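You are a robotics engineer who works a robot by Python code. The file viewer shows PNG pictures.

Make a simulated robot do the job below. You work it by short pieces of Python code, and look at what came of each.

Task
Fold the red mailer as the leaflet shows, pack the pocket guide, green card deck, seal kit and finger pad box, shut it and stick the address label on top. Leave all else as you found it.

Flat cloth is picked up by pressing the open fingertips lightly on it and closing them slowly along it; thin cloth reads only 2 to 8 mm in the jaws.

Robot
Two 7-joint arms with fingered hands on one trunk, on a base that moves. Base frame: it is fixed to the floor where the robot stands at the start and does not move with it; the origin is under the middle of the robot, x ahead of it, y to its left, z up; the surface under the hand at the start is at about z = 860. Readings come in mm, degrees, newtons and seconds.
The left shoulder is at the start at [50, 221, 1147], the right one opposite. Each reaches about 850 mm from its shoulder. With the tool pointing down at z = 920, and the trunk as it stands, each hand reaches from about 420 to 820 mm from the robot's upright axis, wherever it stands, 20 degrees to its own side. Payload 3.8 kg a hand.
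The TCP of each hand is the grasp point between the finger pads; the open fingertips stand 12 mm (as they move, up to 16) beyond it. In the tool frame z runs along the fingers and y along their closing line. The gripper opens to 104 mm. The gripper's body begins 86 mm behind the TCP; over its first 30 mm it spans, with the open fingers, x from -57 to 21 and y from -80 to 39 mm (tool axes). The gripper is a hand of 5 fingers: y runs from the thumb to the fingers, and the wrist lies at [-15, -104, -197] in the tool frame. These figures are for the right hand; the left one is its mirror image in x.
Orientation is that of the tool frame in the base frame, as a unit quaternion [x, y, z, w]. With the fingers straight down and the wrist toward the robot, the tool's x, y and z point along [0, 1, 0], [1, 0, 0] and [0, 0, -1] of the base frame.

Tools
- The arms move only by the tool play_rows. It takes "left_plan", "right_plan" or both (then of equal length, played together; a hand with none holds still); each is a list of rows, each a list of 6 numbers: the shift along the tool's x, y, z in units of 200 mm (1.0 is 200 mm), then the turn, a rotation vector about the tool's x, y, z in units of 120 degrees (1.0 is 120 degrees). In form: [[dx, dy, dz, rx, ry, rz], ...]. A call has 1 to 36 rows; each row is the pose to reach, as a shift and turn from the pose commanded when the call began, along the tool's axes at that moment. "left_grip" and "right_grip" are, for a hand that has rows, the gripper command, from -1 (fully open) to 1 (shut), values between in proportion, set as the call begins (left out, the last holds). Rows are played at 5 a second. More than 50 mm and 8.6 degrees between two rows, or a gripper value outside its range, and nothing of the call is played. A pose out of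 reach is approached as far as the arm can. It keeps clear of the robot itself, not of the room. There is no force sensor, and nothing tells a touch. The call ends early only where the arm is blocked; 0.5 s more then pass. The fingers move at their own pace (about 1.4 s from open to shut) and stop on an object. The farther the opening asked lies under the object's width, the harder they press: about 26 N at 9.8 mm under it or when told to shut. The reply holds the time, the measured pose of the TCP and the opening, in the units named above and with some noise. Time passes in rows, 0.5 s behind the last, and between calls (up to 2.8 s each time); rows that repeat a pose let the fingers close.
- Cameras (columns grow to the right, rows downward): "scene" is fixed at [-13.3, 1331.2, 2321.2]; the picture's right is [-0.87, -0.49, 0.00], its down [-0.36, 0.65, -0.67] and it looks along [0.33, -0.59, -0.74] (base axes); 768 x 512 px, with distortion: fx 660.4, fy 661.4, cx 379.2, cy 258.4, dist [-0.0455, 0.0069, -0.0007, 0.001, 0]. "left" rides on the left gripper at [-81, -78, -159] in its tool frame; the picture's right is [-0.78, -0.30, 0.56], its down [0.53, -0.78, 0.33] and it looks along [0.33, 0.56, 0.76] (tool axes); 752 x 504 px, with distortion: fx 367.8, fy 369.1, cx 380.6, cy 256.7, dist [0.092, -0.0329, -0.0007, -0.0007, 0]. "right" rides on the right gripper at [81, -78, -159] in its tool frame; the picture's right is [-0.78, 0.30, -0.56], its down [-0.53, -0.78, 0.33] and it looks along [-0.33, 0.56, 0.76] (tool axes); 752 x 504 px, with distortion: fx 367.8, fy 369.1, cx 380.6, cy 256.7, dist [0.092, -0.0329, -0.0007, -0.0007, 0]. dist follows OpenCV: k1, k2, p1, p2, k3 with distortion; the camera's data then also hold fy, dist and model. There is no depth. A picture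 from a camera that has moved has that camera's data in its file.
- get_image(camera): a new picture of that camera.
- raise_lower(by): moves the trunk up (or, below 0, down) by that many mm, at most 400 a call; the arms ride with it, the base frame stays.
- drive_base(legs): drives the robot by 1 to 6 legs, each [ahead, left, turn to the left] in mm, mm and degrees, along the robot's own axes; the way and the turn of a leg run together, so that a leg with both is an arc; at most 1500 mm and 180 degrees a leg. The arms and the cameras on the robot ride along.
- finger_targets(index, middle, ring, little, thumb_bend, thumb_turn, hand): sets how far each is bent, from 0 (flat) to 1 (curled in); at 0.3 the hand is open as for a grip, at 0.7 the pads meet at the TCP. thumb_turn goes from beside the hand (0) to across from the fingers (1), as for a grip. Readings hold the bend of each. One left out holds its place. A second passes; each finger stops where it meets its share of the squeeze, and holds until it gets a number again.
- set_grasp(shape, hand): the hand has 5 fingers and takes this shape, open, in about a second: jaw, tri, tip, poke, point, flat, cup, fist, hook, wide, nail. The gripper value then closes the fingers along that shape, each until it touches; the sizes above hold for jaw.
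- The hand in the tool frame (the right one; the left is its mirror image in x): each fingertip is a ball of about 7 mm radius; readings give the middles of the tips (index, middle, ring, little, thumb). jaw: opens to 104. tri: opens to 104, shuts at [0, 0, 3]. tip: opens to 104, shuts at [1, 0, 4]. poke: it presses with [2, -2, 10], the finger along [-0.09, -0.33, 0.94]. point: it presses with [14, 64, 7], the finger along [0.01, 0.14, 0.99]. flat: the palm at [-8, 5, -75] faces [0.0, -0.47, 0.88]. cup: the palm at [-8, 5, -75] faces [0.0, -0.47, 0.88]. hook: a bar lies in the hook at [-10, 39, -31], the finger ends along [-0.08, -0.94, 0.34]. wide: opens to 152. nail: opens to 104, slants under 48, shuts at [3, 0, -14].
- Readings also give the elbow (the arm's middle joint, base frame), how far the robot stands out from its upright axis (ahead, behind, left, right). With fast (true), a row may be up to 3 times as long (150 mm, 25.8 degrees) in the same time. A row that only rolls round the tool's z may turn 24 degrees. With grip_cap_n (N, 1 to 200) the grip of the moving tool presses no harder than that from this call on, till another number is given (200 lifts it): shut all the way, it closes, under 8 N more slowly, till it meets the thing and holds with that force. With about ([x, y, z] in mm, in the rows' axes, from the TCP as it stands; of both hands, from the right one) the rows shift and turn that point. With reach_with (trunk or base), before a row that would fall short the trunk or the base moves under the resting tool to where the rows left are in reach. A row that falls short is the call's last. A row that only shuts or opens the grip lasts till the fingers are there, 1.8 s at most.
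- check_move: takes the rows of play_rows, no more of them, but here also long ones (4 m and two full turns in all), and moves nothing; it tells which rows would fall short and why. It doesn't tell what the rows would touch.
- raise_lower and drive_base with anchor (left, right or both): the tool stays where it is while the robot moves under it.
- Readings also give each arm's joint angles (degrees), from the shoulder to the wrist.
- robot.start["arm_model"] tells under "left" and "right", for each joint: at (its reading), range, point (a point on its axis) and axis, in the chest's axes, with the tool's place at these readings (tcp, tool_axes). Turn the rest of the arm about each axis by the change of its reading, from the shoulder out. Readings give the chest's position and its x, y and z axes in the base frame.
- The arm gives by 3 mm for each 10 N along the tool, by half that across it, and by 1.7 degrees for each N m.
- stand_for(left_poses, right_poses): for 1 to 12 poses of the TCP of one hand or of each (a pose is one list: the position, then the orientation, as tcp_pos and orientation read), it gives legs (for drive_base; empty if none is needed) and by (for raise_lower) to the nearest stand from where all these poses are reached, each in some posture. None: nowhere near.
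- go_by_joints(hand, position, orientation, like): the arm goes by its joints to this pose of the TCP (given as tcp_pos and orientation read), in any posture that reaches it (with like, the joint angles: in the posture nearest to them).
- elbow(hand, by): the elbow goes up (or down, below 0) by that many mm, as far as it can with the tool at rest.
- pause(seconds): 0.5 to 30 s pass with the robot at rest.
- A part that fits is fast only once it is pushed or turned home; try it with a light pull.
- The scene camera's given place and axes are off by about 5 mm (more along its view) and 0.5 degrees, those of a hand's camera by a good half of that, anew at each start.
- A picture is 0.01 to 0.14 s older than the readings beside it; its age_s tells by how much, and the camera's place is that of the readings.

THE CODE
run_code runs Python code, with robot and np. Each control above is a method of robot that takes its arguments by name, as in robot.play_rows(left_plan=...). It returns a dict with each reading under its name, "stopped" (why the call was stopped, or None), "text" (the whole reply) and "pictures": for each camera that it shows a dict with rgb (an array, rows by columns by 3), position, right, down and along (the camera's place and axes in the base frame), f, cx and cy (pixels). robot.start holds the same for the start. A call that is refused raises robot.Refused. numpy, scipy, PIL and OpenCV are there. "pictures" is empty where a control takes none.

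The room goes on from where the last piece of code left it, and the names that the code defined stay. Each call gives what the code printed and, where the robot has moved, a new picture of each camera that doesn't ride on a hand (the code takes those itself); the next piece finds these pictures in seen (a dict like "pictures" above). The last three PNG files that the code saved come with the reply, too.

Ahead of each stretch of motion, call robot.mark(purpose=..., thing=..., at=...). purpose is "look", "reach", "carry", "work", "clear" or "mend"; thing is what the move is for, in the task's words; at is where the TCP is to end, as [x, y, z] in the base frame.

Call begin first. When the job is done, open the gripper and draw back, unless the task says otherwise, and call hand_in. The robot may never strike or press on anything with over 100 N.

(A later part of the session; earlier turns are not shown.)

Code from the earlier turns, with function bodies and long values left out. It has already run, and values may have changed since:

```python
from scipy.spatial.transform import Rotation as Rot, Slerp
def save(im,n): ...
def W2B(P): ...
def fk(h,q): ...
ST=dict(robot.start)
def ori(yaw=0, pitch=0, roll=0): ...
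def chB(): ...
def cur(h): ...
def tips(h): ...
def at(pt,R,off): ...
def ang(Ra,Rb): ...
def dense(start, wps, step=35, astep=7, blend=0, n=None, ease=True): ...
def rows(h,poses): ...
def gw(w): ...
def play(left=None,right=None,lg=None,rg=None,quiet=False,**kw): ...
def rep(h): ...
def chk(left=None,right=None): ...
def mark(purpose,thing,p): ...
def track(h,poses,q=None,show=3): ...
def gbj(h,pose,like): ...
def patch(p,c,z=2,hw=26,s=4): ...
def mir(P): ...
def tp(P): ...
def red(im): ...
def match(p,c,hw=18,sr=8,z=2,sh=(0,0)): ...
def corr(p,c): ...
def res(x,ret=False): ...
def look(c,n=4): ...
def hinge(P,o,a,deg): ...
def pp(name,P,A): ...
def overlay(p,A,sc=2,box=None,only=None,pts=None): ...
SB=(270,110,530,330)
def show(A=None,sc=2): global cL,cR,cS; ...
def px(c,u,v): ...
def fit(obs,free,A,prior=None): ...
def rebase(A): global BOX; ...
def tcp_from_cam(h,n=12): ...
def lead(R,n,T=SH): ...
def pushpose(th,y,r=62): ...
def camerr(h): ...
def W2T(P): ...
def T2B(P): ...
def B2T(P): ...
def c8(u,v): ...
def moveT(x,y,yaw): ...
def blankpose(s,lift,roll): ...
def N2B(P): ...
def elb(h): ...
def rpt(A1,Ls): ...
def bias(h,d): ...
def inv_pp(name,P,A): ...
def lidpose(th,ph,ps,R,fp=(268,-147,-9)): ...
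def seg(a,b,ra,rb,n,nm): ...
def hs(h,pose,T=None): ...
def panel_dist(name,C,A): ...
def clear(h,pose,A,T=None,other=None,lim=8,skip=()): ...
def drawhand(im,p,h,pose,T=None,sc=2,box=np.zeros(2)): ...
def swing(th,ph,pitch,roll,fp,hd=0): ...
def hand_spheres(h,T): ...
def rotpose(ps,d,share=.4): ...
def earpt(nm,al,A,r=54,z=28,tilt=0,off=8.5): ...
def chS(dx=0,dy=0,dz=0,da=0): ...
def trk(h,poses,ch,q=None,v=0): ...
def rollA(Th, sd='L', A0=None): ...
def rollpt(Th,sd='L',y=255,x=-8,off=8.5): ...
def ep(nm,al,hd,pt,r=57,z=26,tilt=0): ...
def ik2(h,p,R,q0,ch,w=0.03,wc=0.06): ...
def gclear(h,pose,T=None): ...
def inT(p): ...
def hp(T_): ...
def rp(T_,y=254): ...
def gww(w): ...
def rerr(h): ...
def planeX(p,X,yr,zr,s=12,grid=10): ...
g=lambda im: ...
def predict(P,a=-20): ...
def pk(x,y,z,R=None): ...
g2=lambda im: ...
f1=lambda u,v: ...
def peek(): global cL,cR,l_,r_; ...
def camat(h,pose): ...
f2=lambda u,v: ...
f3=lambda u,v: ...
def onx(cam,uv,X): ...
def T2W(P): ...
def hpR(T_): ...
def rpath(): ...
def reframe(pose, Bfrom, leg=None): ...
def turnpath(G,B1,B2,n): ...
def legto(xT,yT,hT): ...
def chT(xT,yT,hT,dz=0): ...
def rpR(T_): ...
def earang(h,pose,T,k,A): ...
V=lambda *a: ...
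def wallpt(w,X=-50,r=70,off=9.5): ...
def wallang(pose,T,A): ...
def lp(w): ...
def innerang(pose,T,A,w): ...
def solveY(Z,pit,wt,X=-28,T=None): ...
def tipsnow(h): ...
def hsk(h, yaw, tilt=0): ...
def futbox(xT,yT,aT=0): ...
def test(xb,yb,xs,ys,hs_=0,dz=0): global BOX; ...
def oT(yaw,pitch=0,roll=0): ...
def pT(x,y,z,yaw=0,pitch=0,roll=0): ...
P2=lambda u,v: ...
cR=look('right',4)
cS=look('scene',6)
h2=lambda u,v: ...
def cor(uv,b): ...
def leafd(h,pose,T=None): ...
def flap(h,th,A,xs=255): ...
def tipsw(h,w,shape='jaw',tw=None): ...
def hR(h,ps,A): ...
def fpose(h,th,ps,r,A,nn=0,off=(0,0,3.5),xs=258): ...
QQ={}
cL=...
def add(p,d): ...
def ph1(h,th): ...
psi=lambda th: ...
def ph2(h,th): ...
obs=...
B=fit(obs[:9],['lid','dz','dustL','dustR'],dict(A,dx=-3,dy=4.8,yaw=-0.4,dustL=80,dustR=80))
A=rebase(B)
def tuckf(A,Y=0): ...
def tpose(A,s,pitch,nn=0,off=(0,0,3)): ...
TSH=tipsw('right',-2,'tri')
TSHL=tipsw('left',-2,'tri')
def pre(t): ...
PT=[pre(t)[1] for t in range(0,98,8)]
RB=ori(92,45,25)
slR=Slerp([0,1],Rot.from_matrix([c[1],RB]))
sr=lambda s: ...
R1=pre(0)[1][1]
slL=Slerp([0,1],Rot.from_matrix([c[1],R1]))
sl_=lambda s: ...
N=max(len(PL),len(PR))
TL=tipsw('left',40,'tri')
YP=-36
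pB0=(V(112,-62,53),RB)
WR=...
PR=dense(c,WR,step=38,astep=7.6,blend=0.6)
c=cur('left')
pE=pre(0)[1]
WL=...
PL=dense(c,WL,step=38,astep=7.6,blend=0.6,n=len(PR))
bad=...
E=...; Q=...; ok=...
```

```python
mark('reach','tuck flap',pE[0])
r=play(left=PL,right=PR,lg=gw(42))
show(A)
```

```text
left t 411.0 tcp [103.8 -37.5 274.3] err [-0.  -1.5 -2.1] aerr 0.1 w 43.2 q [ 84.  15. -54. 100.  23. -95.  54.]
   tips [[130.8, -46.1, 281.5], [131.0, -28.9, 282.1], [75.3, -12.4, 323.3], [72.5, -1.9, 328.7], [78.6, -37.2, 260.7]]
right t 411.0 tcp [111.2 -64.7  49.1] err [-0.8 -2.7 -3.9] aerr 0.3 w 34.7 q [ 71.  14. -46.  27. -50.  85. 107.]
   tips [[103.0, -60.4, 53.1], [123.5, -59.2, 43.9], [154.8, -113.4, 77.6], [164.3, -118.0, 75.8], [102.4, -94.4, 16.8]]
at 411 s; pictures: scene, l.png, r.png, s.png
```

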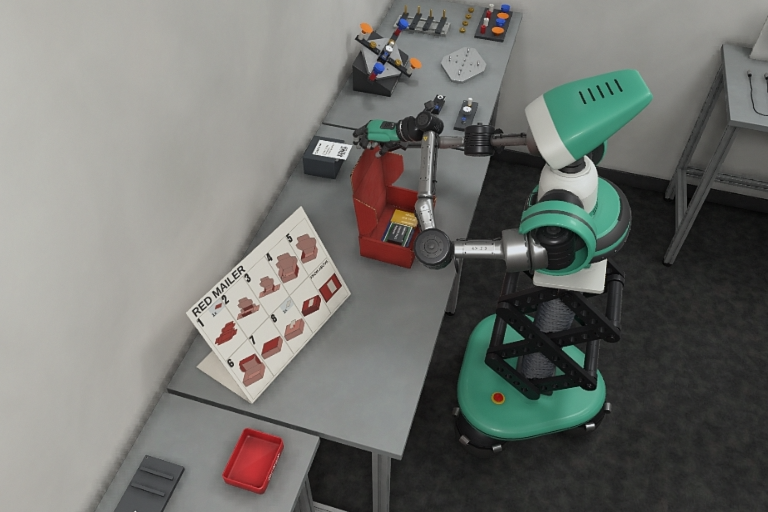

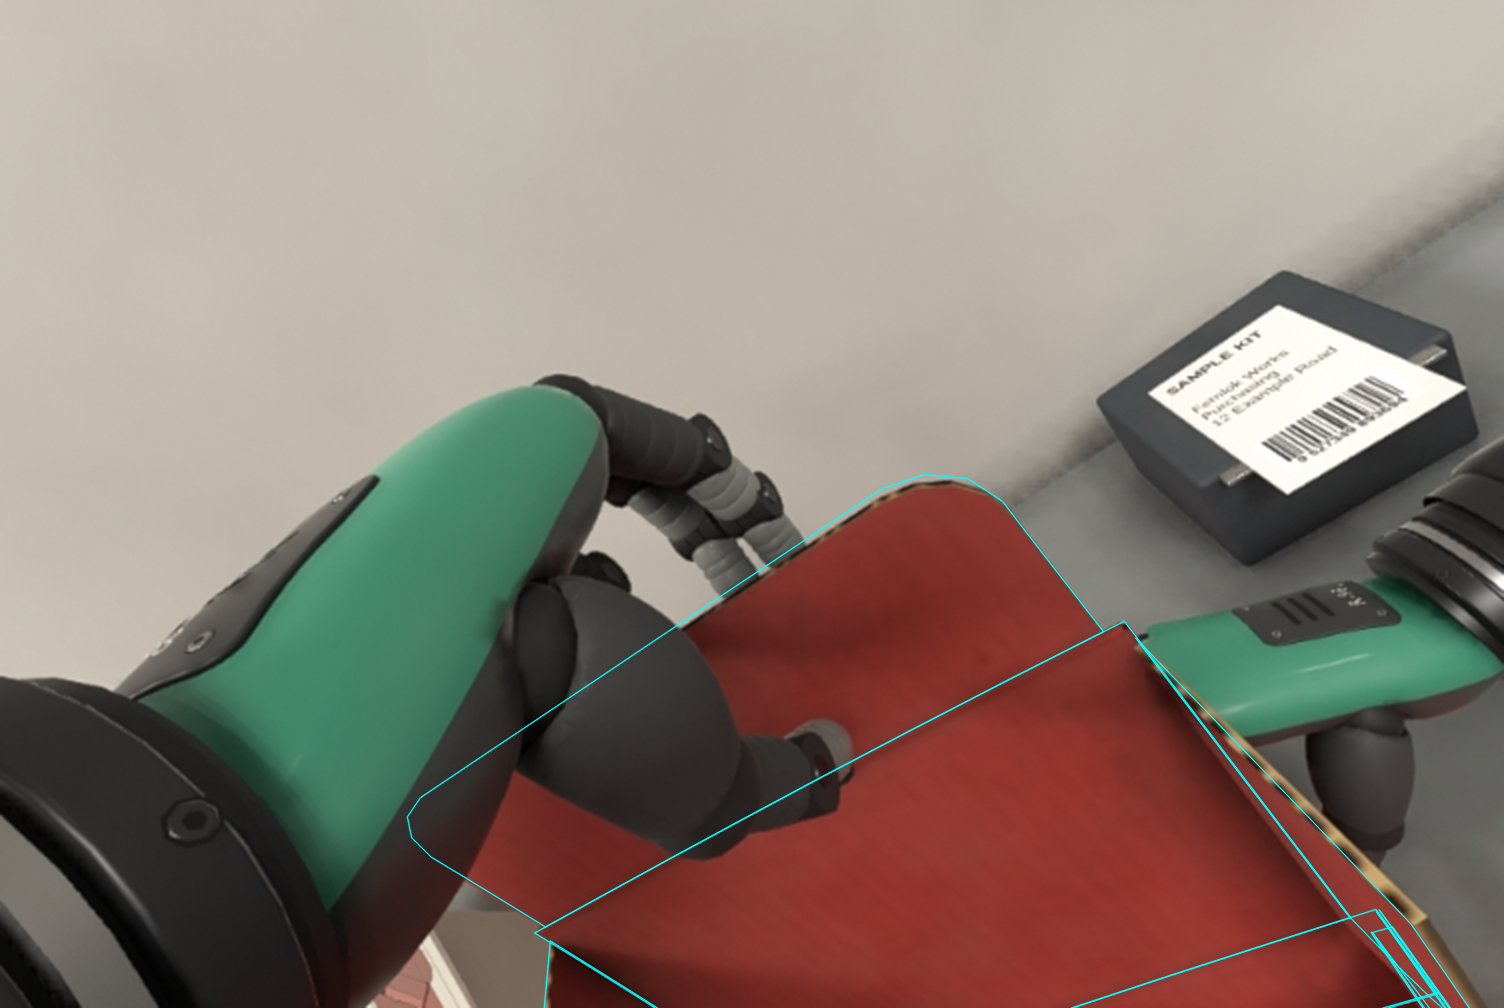

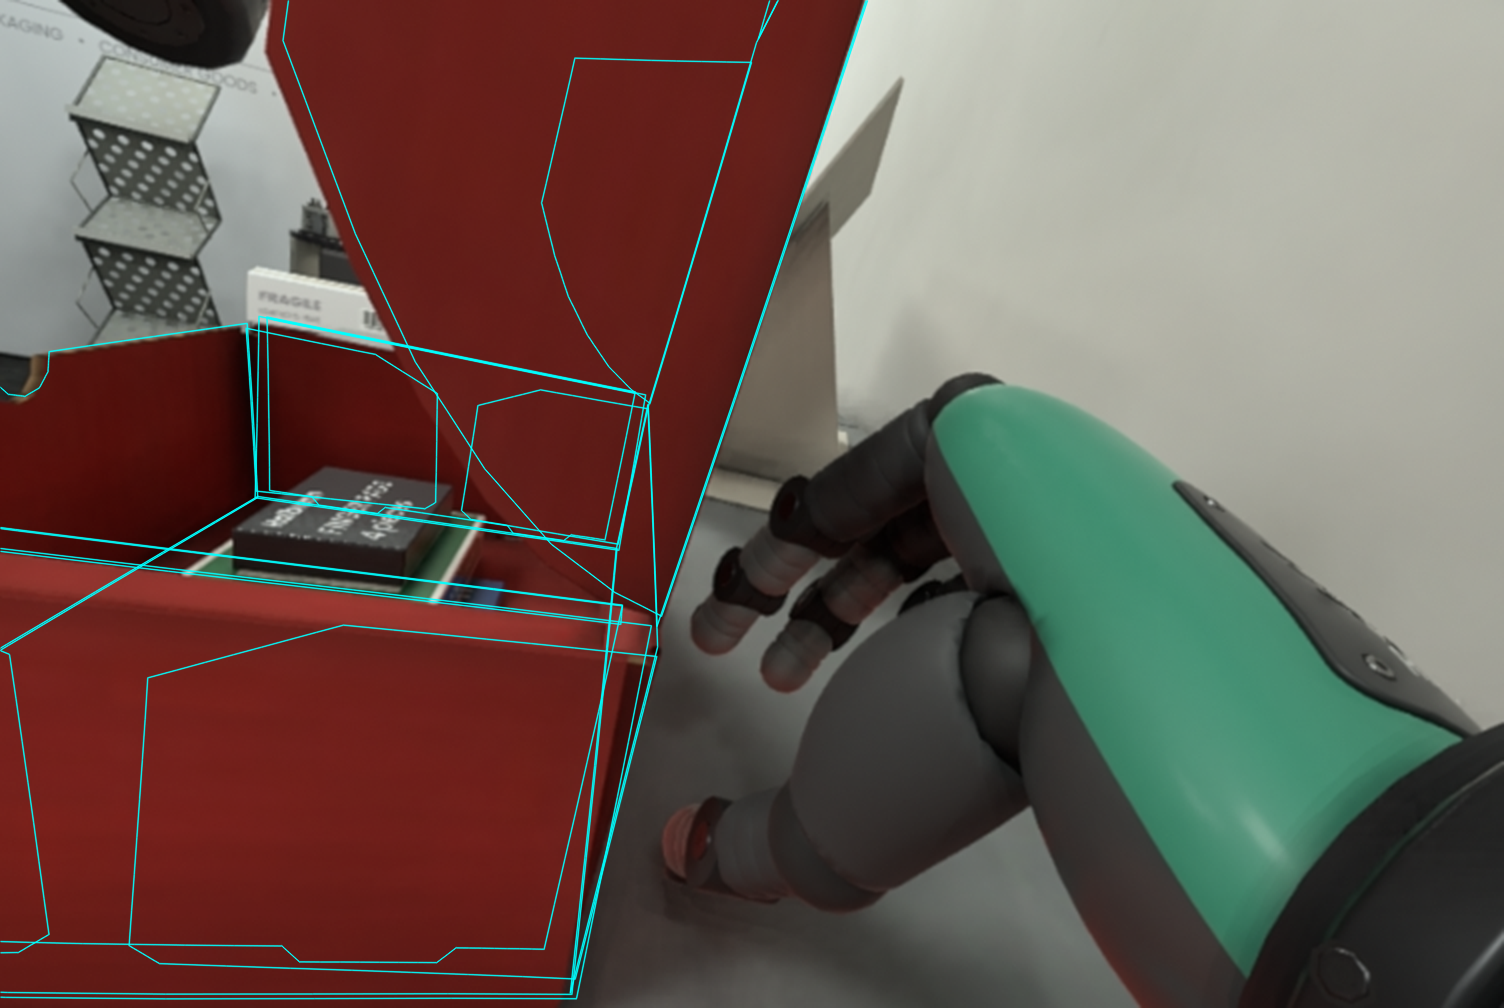

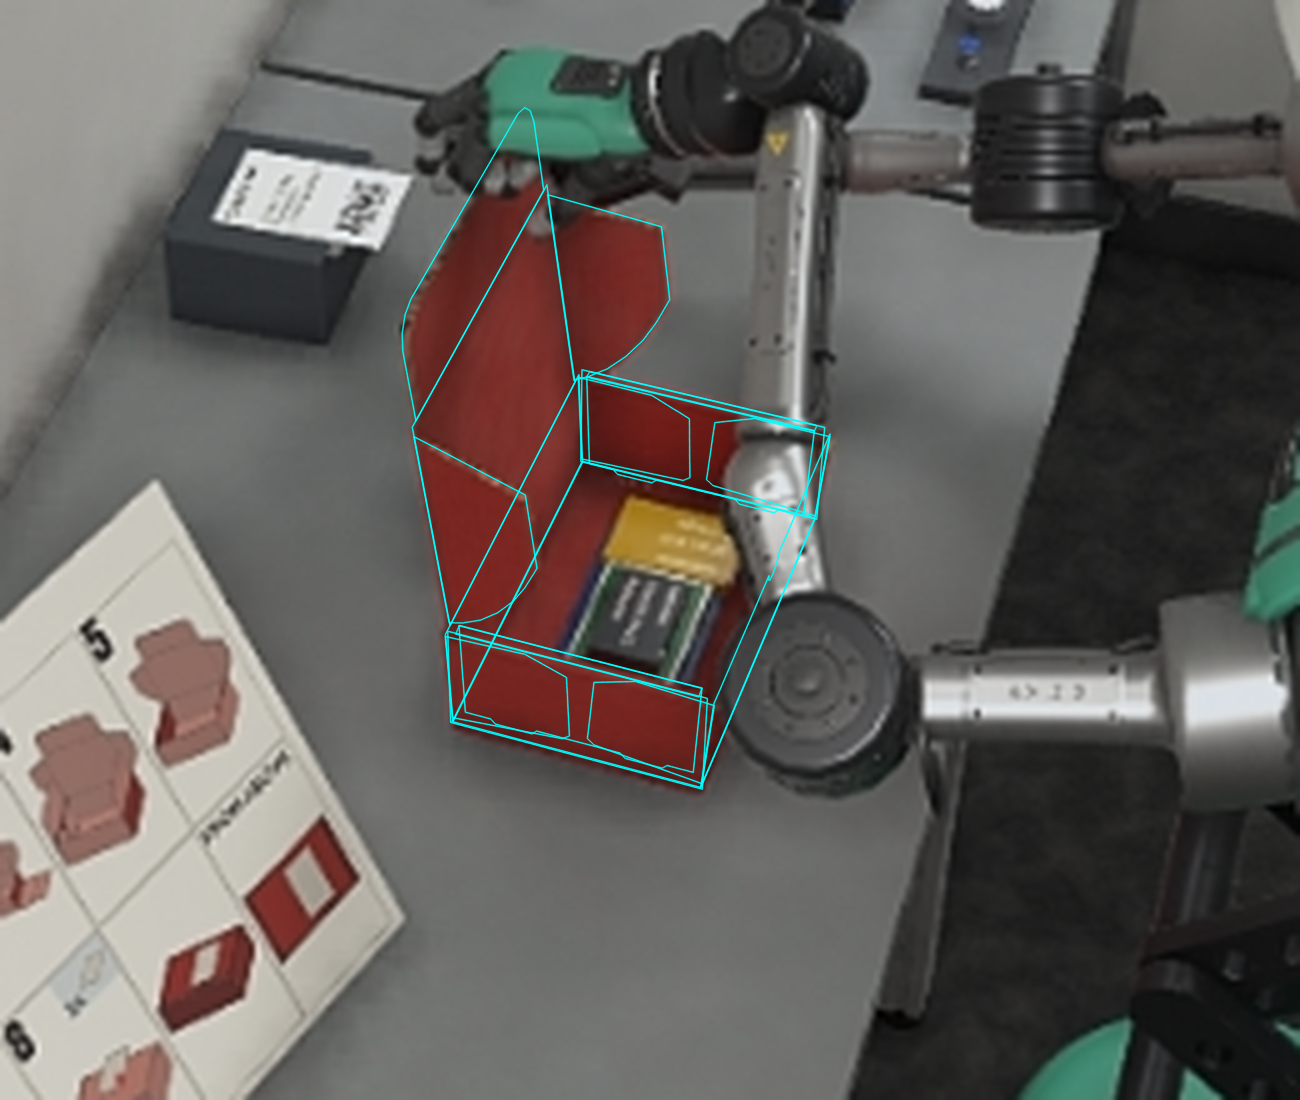

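```python
r=play(left=[cur('left')],right=[cur('right')],lg=1,rg=1)
print(ST['left_fingertips'],ST['right_fingertips'])
if ST['left_grip_width']<9:
    def pre(t):
        B=dict(A,tuck=t,lid=np.interp(t,[0,30,97],[A['lid'],A['lid']+3.5,6]))
        return B,add(tpose(B,46.5,np.interp(t,[0,40,70,97],[23,52,76,92])),V(0,0,1.5))
    pB=(V(97.5,-46,45),RB)
    ts=[4,13,23,33,43,52]
    mark('work','tuck flap',pre(97)[1][0])
    r=play(left=[pre(t)[1] for t in ts],right=dense(cur('right'),[pB],n=4))
    print(ST['left_fingertips'])
    show(pre(52)[0])
```

```text
left t 413.7 tcp [104.  -37.5 274.6] err [ 0.2 -1.5 -1.8] aerr 0.2 w 0.7 q [ 84.  15. -54. 100.  23. -96.  54.]
   tips [[108.2, -50.1, 272.7], [109.0, -30.3, 273.6], [74.0, -12.8, 328.7], [70.4, -2.4, 332.9], [96.8, -39.9, 269.3]]
right t 413.7 tcp [111.2 -64.9  49.2] err [-0.8 -2.9 -3.8] aerr 0.4 w 0.0 q [ 71.  14. -46.  27. -50.  85. 107.]
   tips [[104.0, -60.4, 52.1], [118.7, -63.3, 44.5], [152.3, -113.5, 73.8], [163.1, -116.5, 73.3], [111.3, -65.5, 48.7]]
[[-12.6, 3.1, 3.4], [7.2, 4.2, 2.8], [24.7, -6.7, -61.5], [35.1, -8.4, -66.8], [-2.4, -8.7, 2.1]] [[7.7, 3.1, 3.7], [-8.8, 0.2, 1.8], [-25.3, -7.3, -62.9], [-35.2, -6.7, -68.1], [-0.2, -0.7, -0.1]]
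left t 415.4 tcp [ 45.1 -35.5 263.8] err [0.1 0.5 4.4] aerr 0.4 w 0.9 q [ 74.  28. -74. 126. -24. -88.  75.]
   tips [[50.8, -45.0, 267.1], [50.3, -27.5, 266.5], [-15.7, -11.2, 290.8], [-20.3, 0.6, 292.2], [43.1, -35.8, 256.6]]
right t 415.4 tcp [ 99.2 -47.9  44.5] err [ 1.7 -1.9 -0.5] aerr 0.4 w 0.0 q [ 66.  16. -46.  37. -50.  80. 110.]
   tips [[90.5, -45.8, 47.5], [106.6, -46.3, 39.8], [141.8, -95.6, 72.8], [153.2, -99.0, 70.6], [98.6, -47.3, 45.2]]
[[-9.5, 5.5, 3.4], [8.0, 4.8, 3.3], [24.6, -4.7, -66.3], [36.4, -5.6, -71.0], [-0.2, -7.3, 1.6]]
at 415 s; pictures: scene, l.png, r.png, s.png
```

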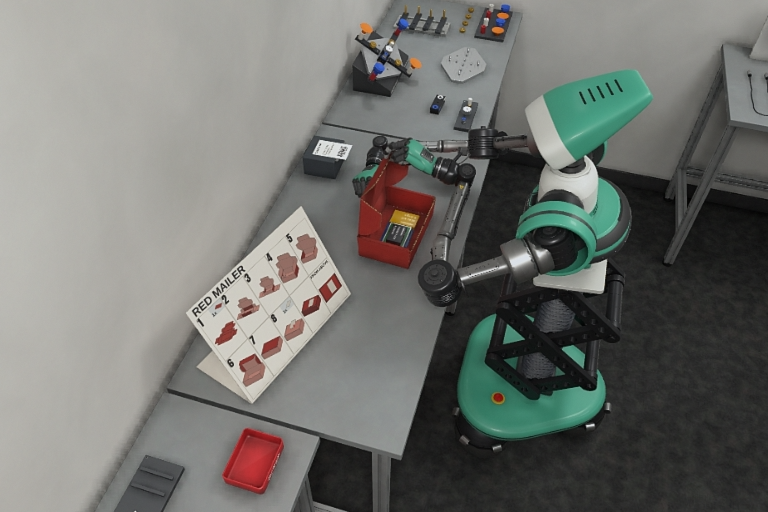

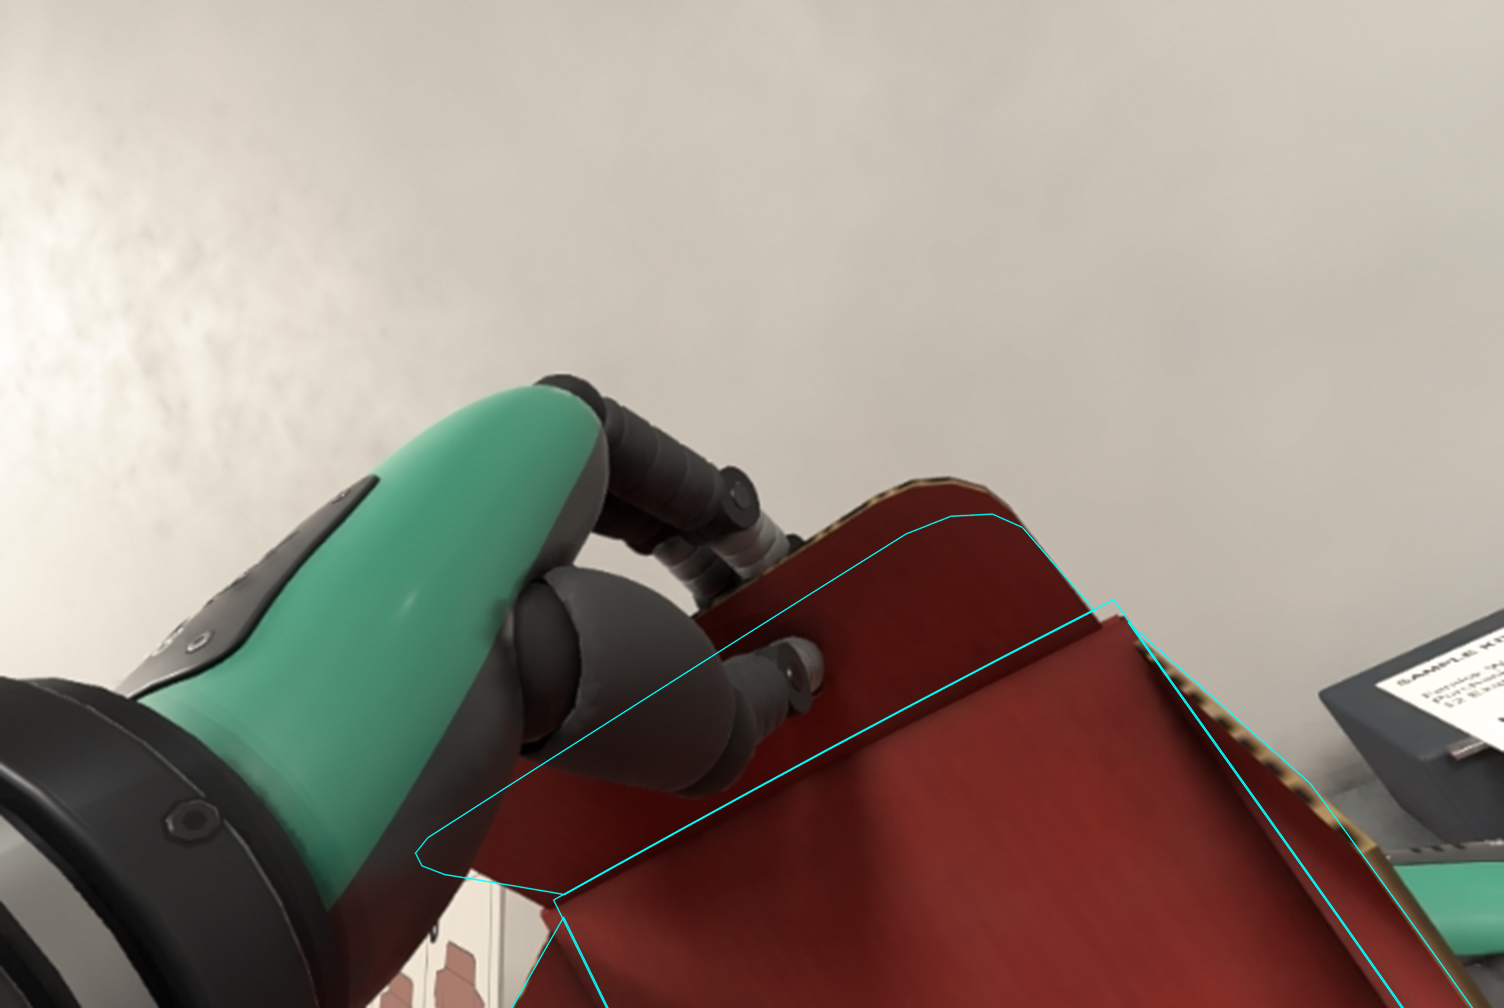

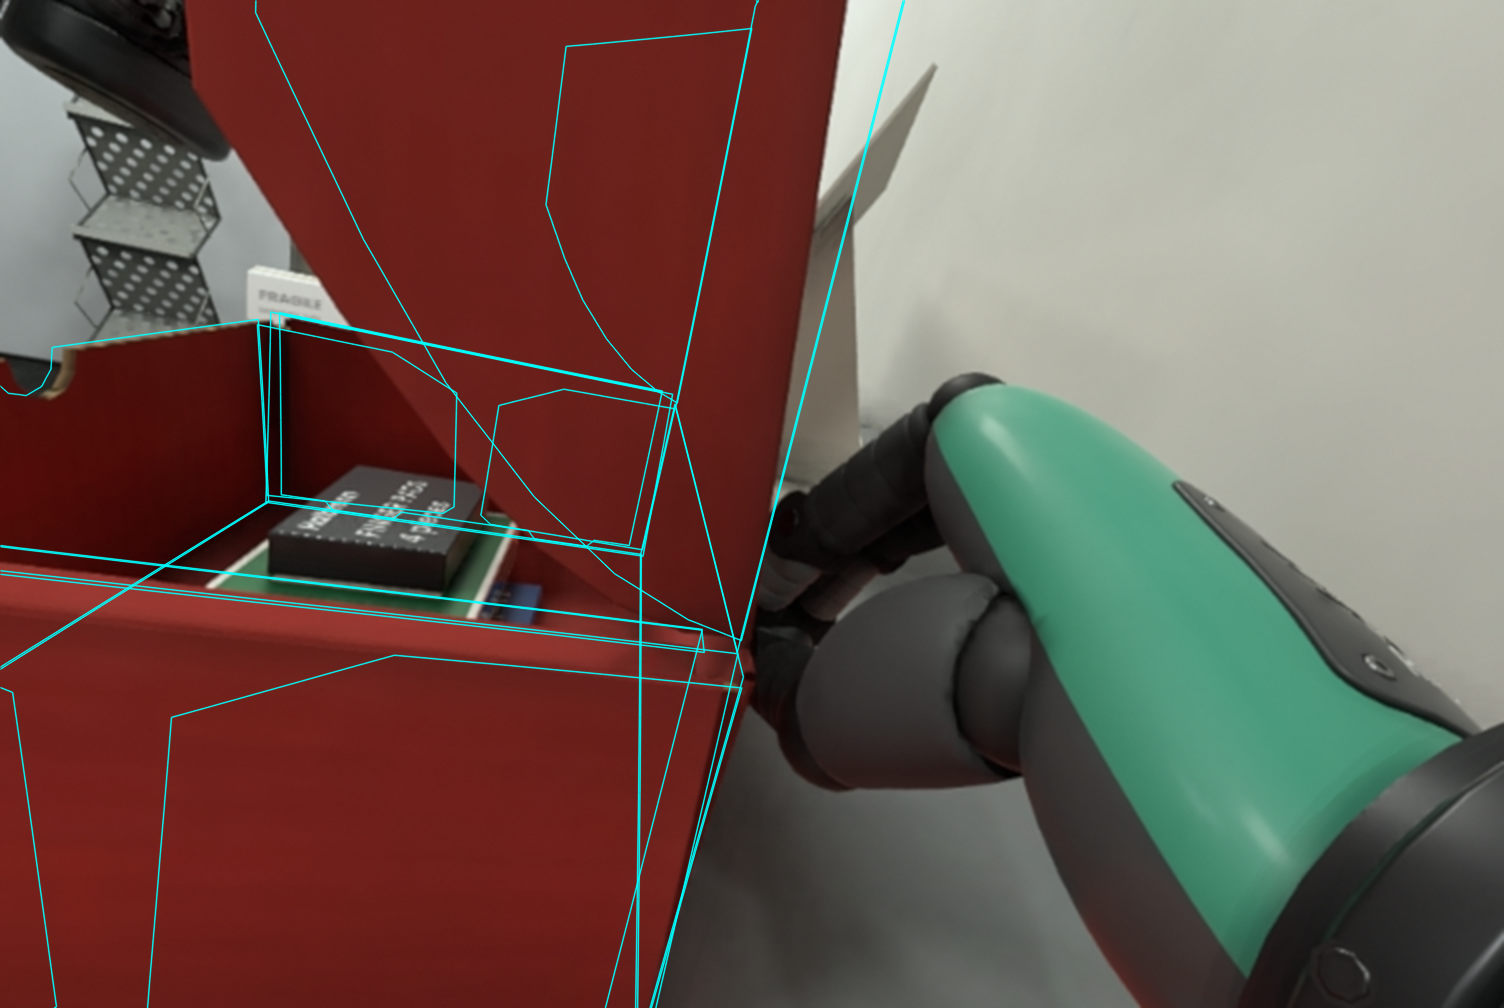

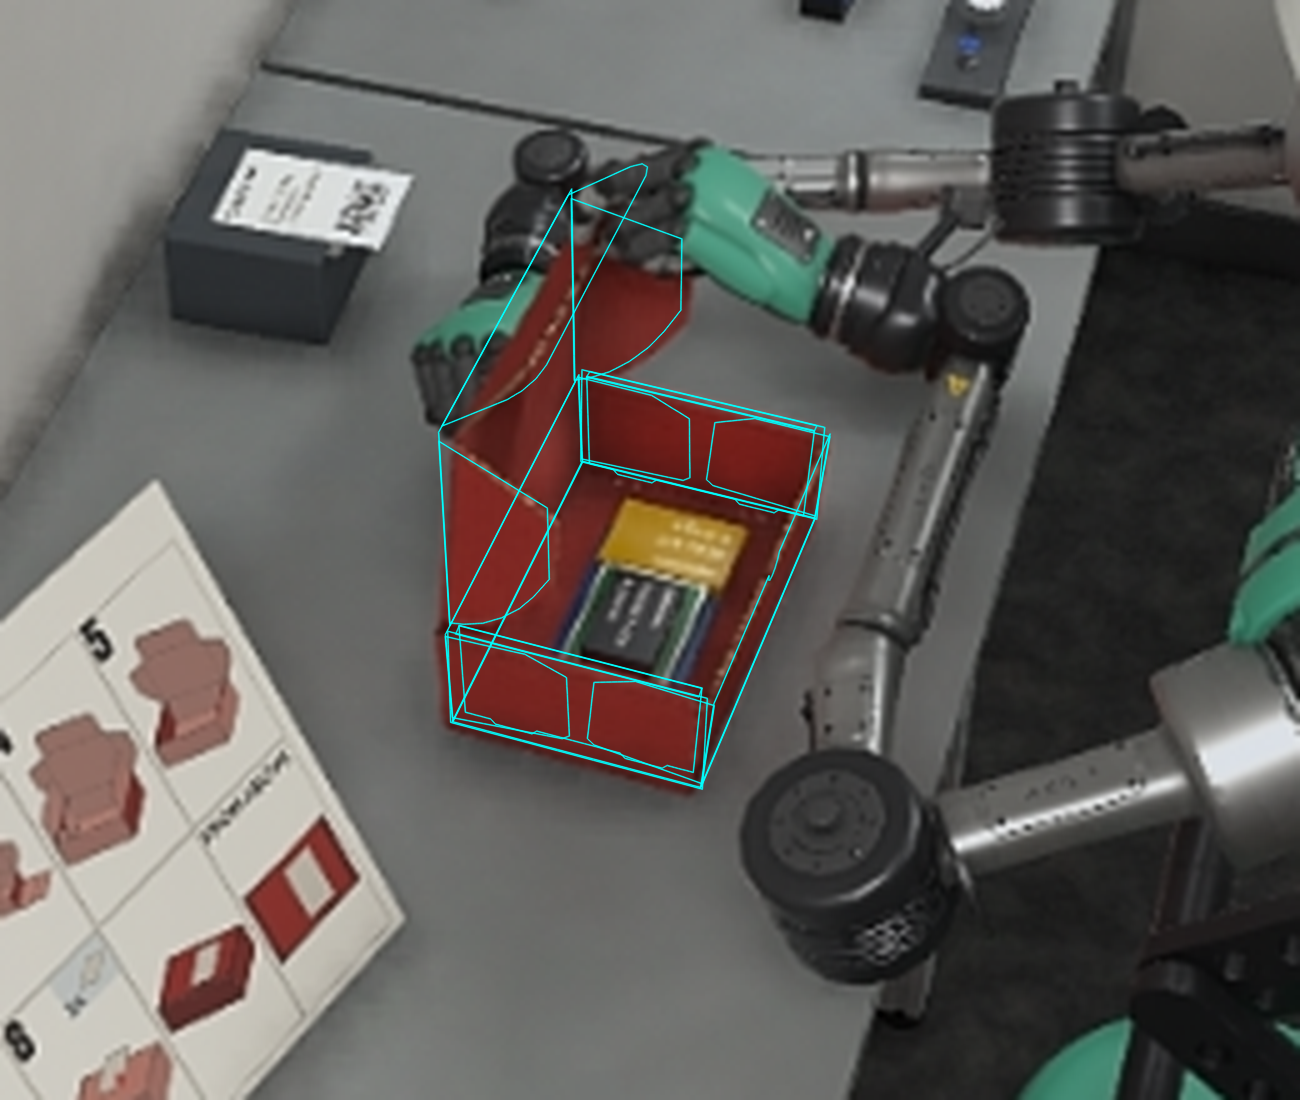

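```python
obs=[('l','lid',(303,-110.5),(1120,617)),('l','lid',(303,110.5),(541,912)),('l','tuck',[(372,-80),(372,80)],(760,574)),('l','tuck',[(372,-80),(372,80)],(860,509)),
('l','tuck',[(310,-105),(345,-105)],(1040,546)),('l','dustR',(273,-176.5),(1375,850)),
('r','lid',[(160,-110.5),(290,-110.5)],(846,5)),('r','lid',[(160,-110.5),(290,-110.5)],(778,460)),('r','front',(-152,-10.5),(0,360)) ,('r','front',(-152,10.5),(78,346)),
('s','base',(-77.5,123),(696,792)),('s','lid',(303,110.5),(452,440))]
obs.pop(8)
B=fit(obs,['dx','dy','yaw','lid','tuck','dustR'],pre(45)[0])
save(overlay(cL,B,2),'l');save(overlay(cR,B,2),'r');save(overlay(cS,B,5,SB),'s')
o,u,n=tuckf(B,YP);t=tips('left')[[0,1,4]]-o;print(o,(t@u).round(1),(t@n).round(1))
```

```text
{'dx': 4.2, 'dy': 0.5, 'yaw': -1.2, 'lid': 7.2, 'tuck': 33.6, 'dustR': 77.8} res [ 1.  -3.6 -1.1  1.7  0.2 -0.2  0.2 -0.4 -0.9  1.  -0.   0.6  1.9 -2.   0.   0.5 -0.9]
[ 71.5  -36.86 226.61] [44.5 44.6 41.1] [-9.  -7.9  3.7]
at 415 s; pictures: l.png, r.png, s.png
```

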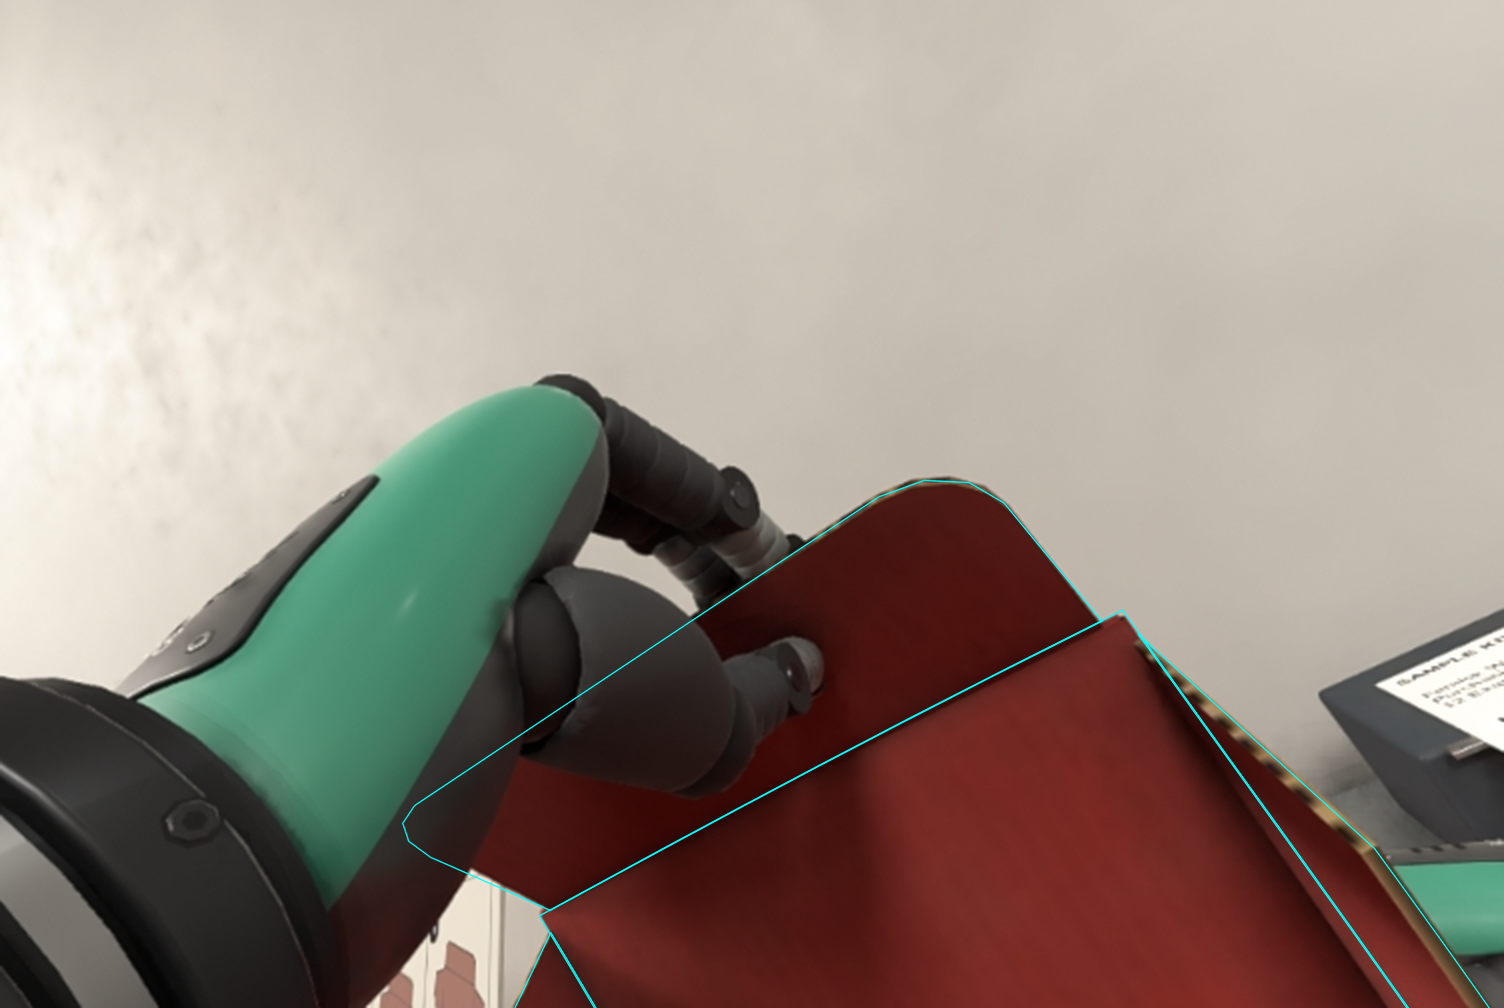

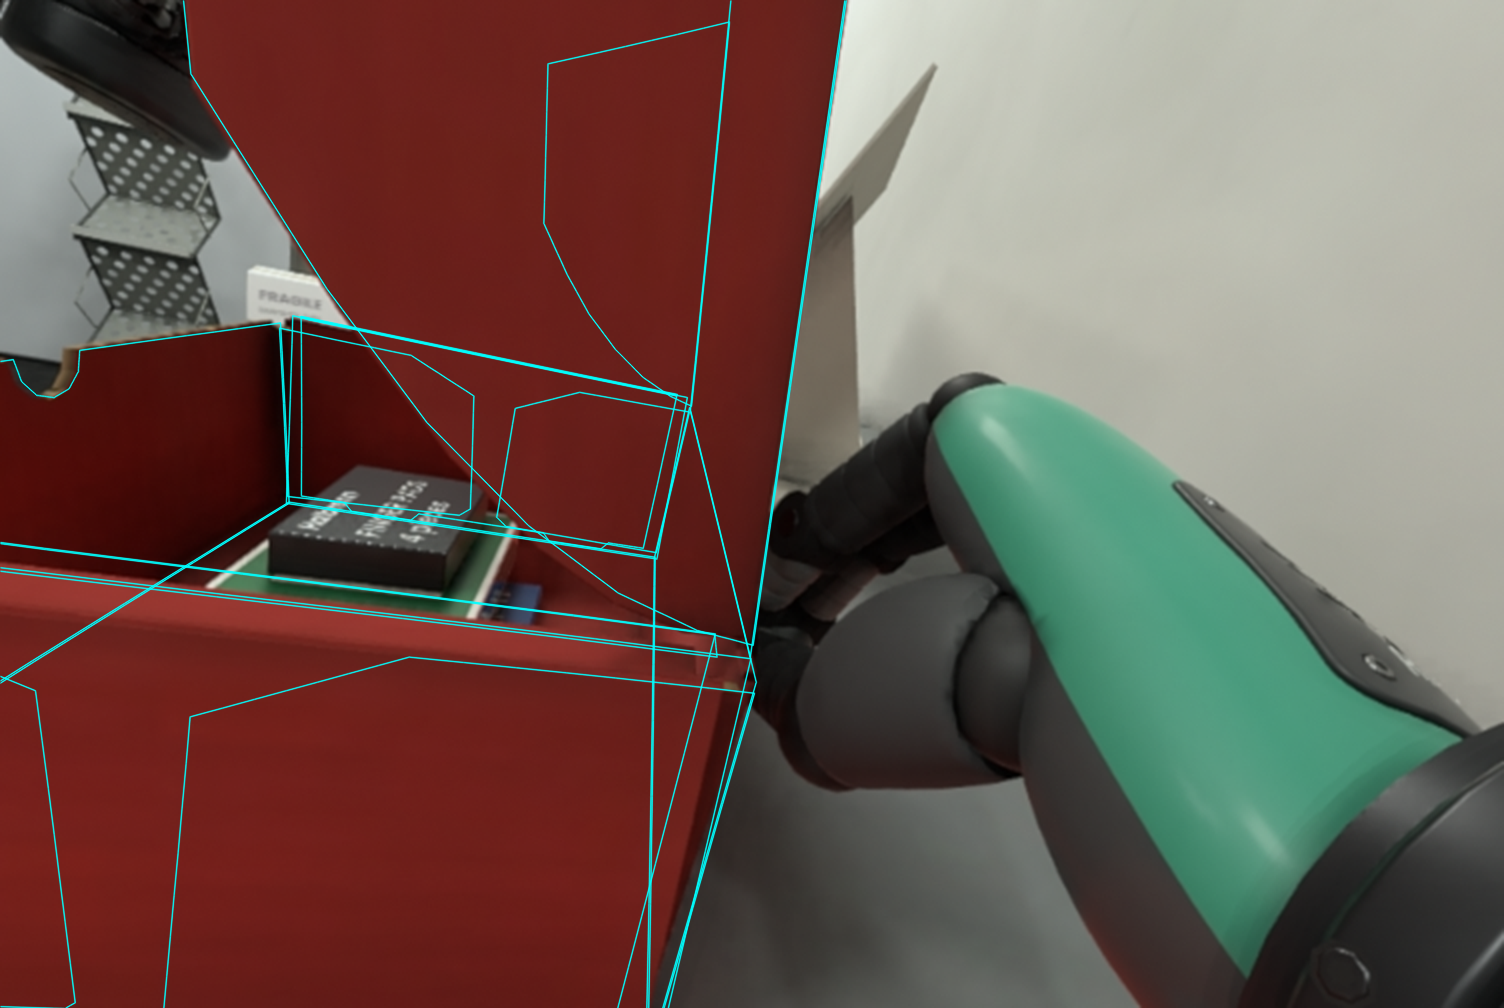

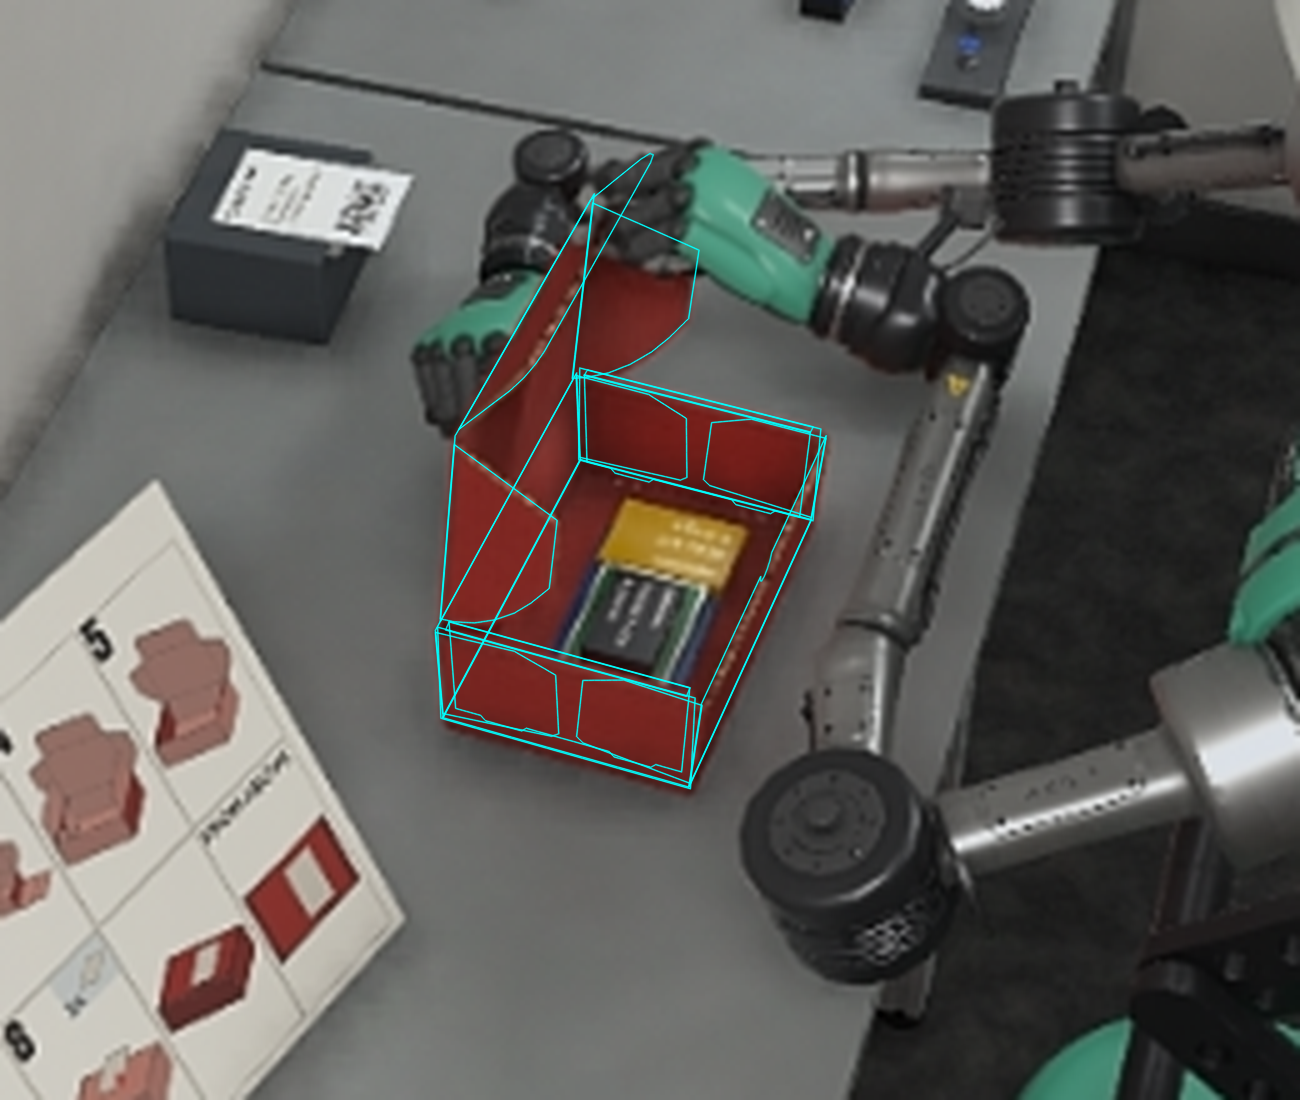

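```python
A1=dict(B)
def pre2(t):
    B=dict(A1,tuck=t,lid=np.interp(t,[34,95],[7.2,8]))
    return B,add(tpose(B,42.5,np.interp(t,[34,60,95],[62,77,94]),nn=-2),V(0,0.5,np.interp(t,[34,95],[-4.2,-3])))
print(pre2(33.6)[1][0],cur('left')[0])
ts=[42,54,66,77,87,95]
PL=[pre2(t)[1] for t in ts]
chk(left=PL)
print(clear('left',PL[-1],pre2(95)[0],other=hs('right',cur('right')),lim=10))
Q,E=trk('left',PL,chB(),v=5)
r=play(left=PL)
print(ST['left_fingertips'],W2B(ST['left_elbow']))
show(pre2(95)[0])
```

```text
[ 43.92 -35.86 258.36] [ 45.08 -36.   259.42]
every row is in reach
left fingertips at the last pose, as now bent (base frame): [[665.0, 50.0, 1082.0], [661.0, 67.0, 1082.0], [591.0, 72.0, 1068.0], [584.0, 83.0, 1066.0], [662.0, 58.0, 1070.0]]
{'indexT>tuck-': -5, 'middleT>tuck-': -5, 'thumbM>tuck+': -2, 'thumbT>tuck+': 0}
0 [ 39. -36. 254.] e0.0 [ 73.  30. -78. 127. -32. -87.  78.] el [-211.  302.  178.]
5 [ 24. -35. 217.] e0.0 [ 69.  29. -95. 113. -73. -90.  99.] el [-222.  299.  153.]
left t 417.1 tcp [ 22.8 -36.5 221.3] err [-1.3 -1.   4. ] aerr 0.8 w 1.9 q [ 69.  29. -95. 113. -73. -90.  98.]
   tips [[25.7, -45.9, 227.1], [25.8, -27.1, 226.2], [-42.9, -11.9, 211.0], [-47.5, -0.1, 209.7], [25.4, -37.0, 213.6]]
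[[-9.5, 5.5, 3.4], [9.3, 4.6, 3.4], [24.6, -4.7, -66.3], [36.4, -5.6, -71.0], [-0.5, -7.9, 1.9]] [-220.87  296.15  152.2 ]
at 417 s; pictures: scene, l.png, r.png, s.png
```

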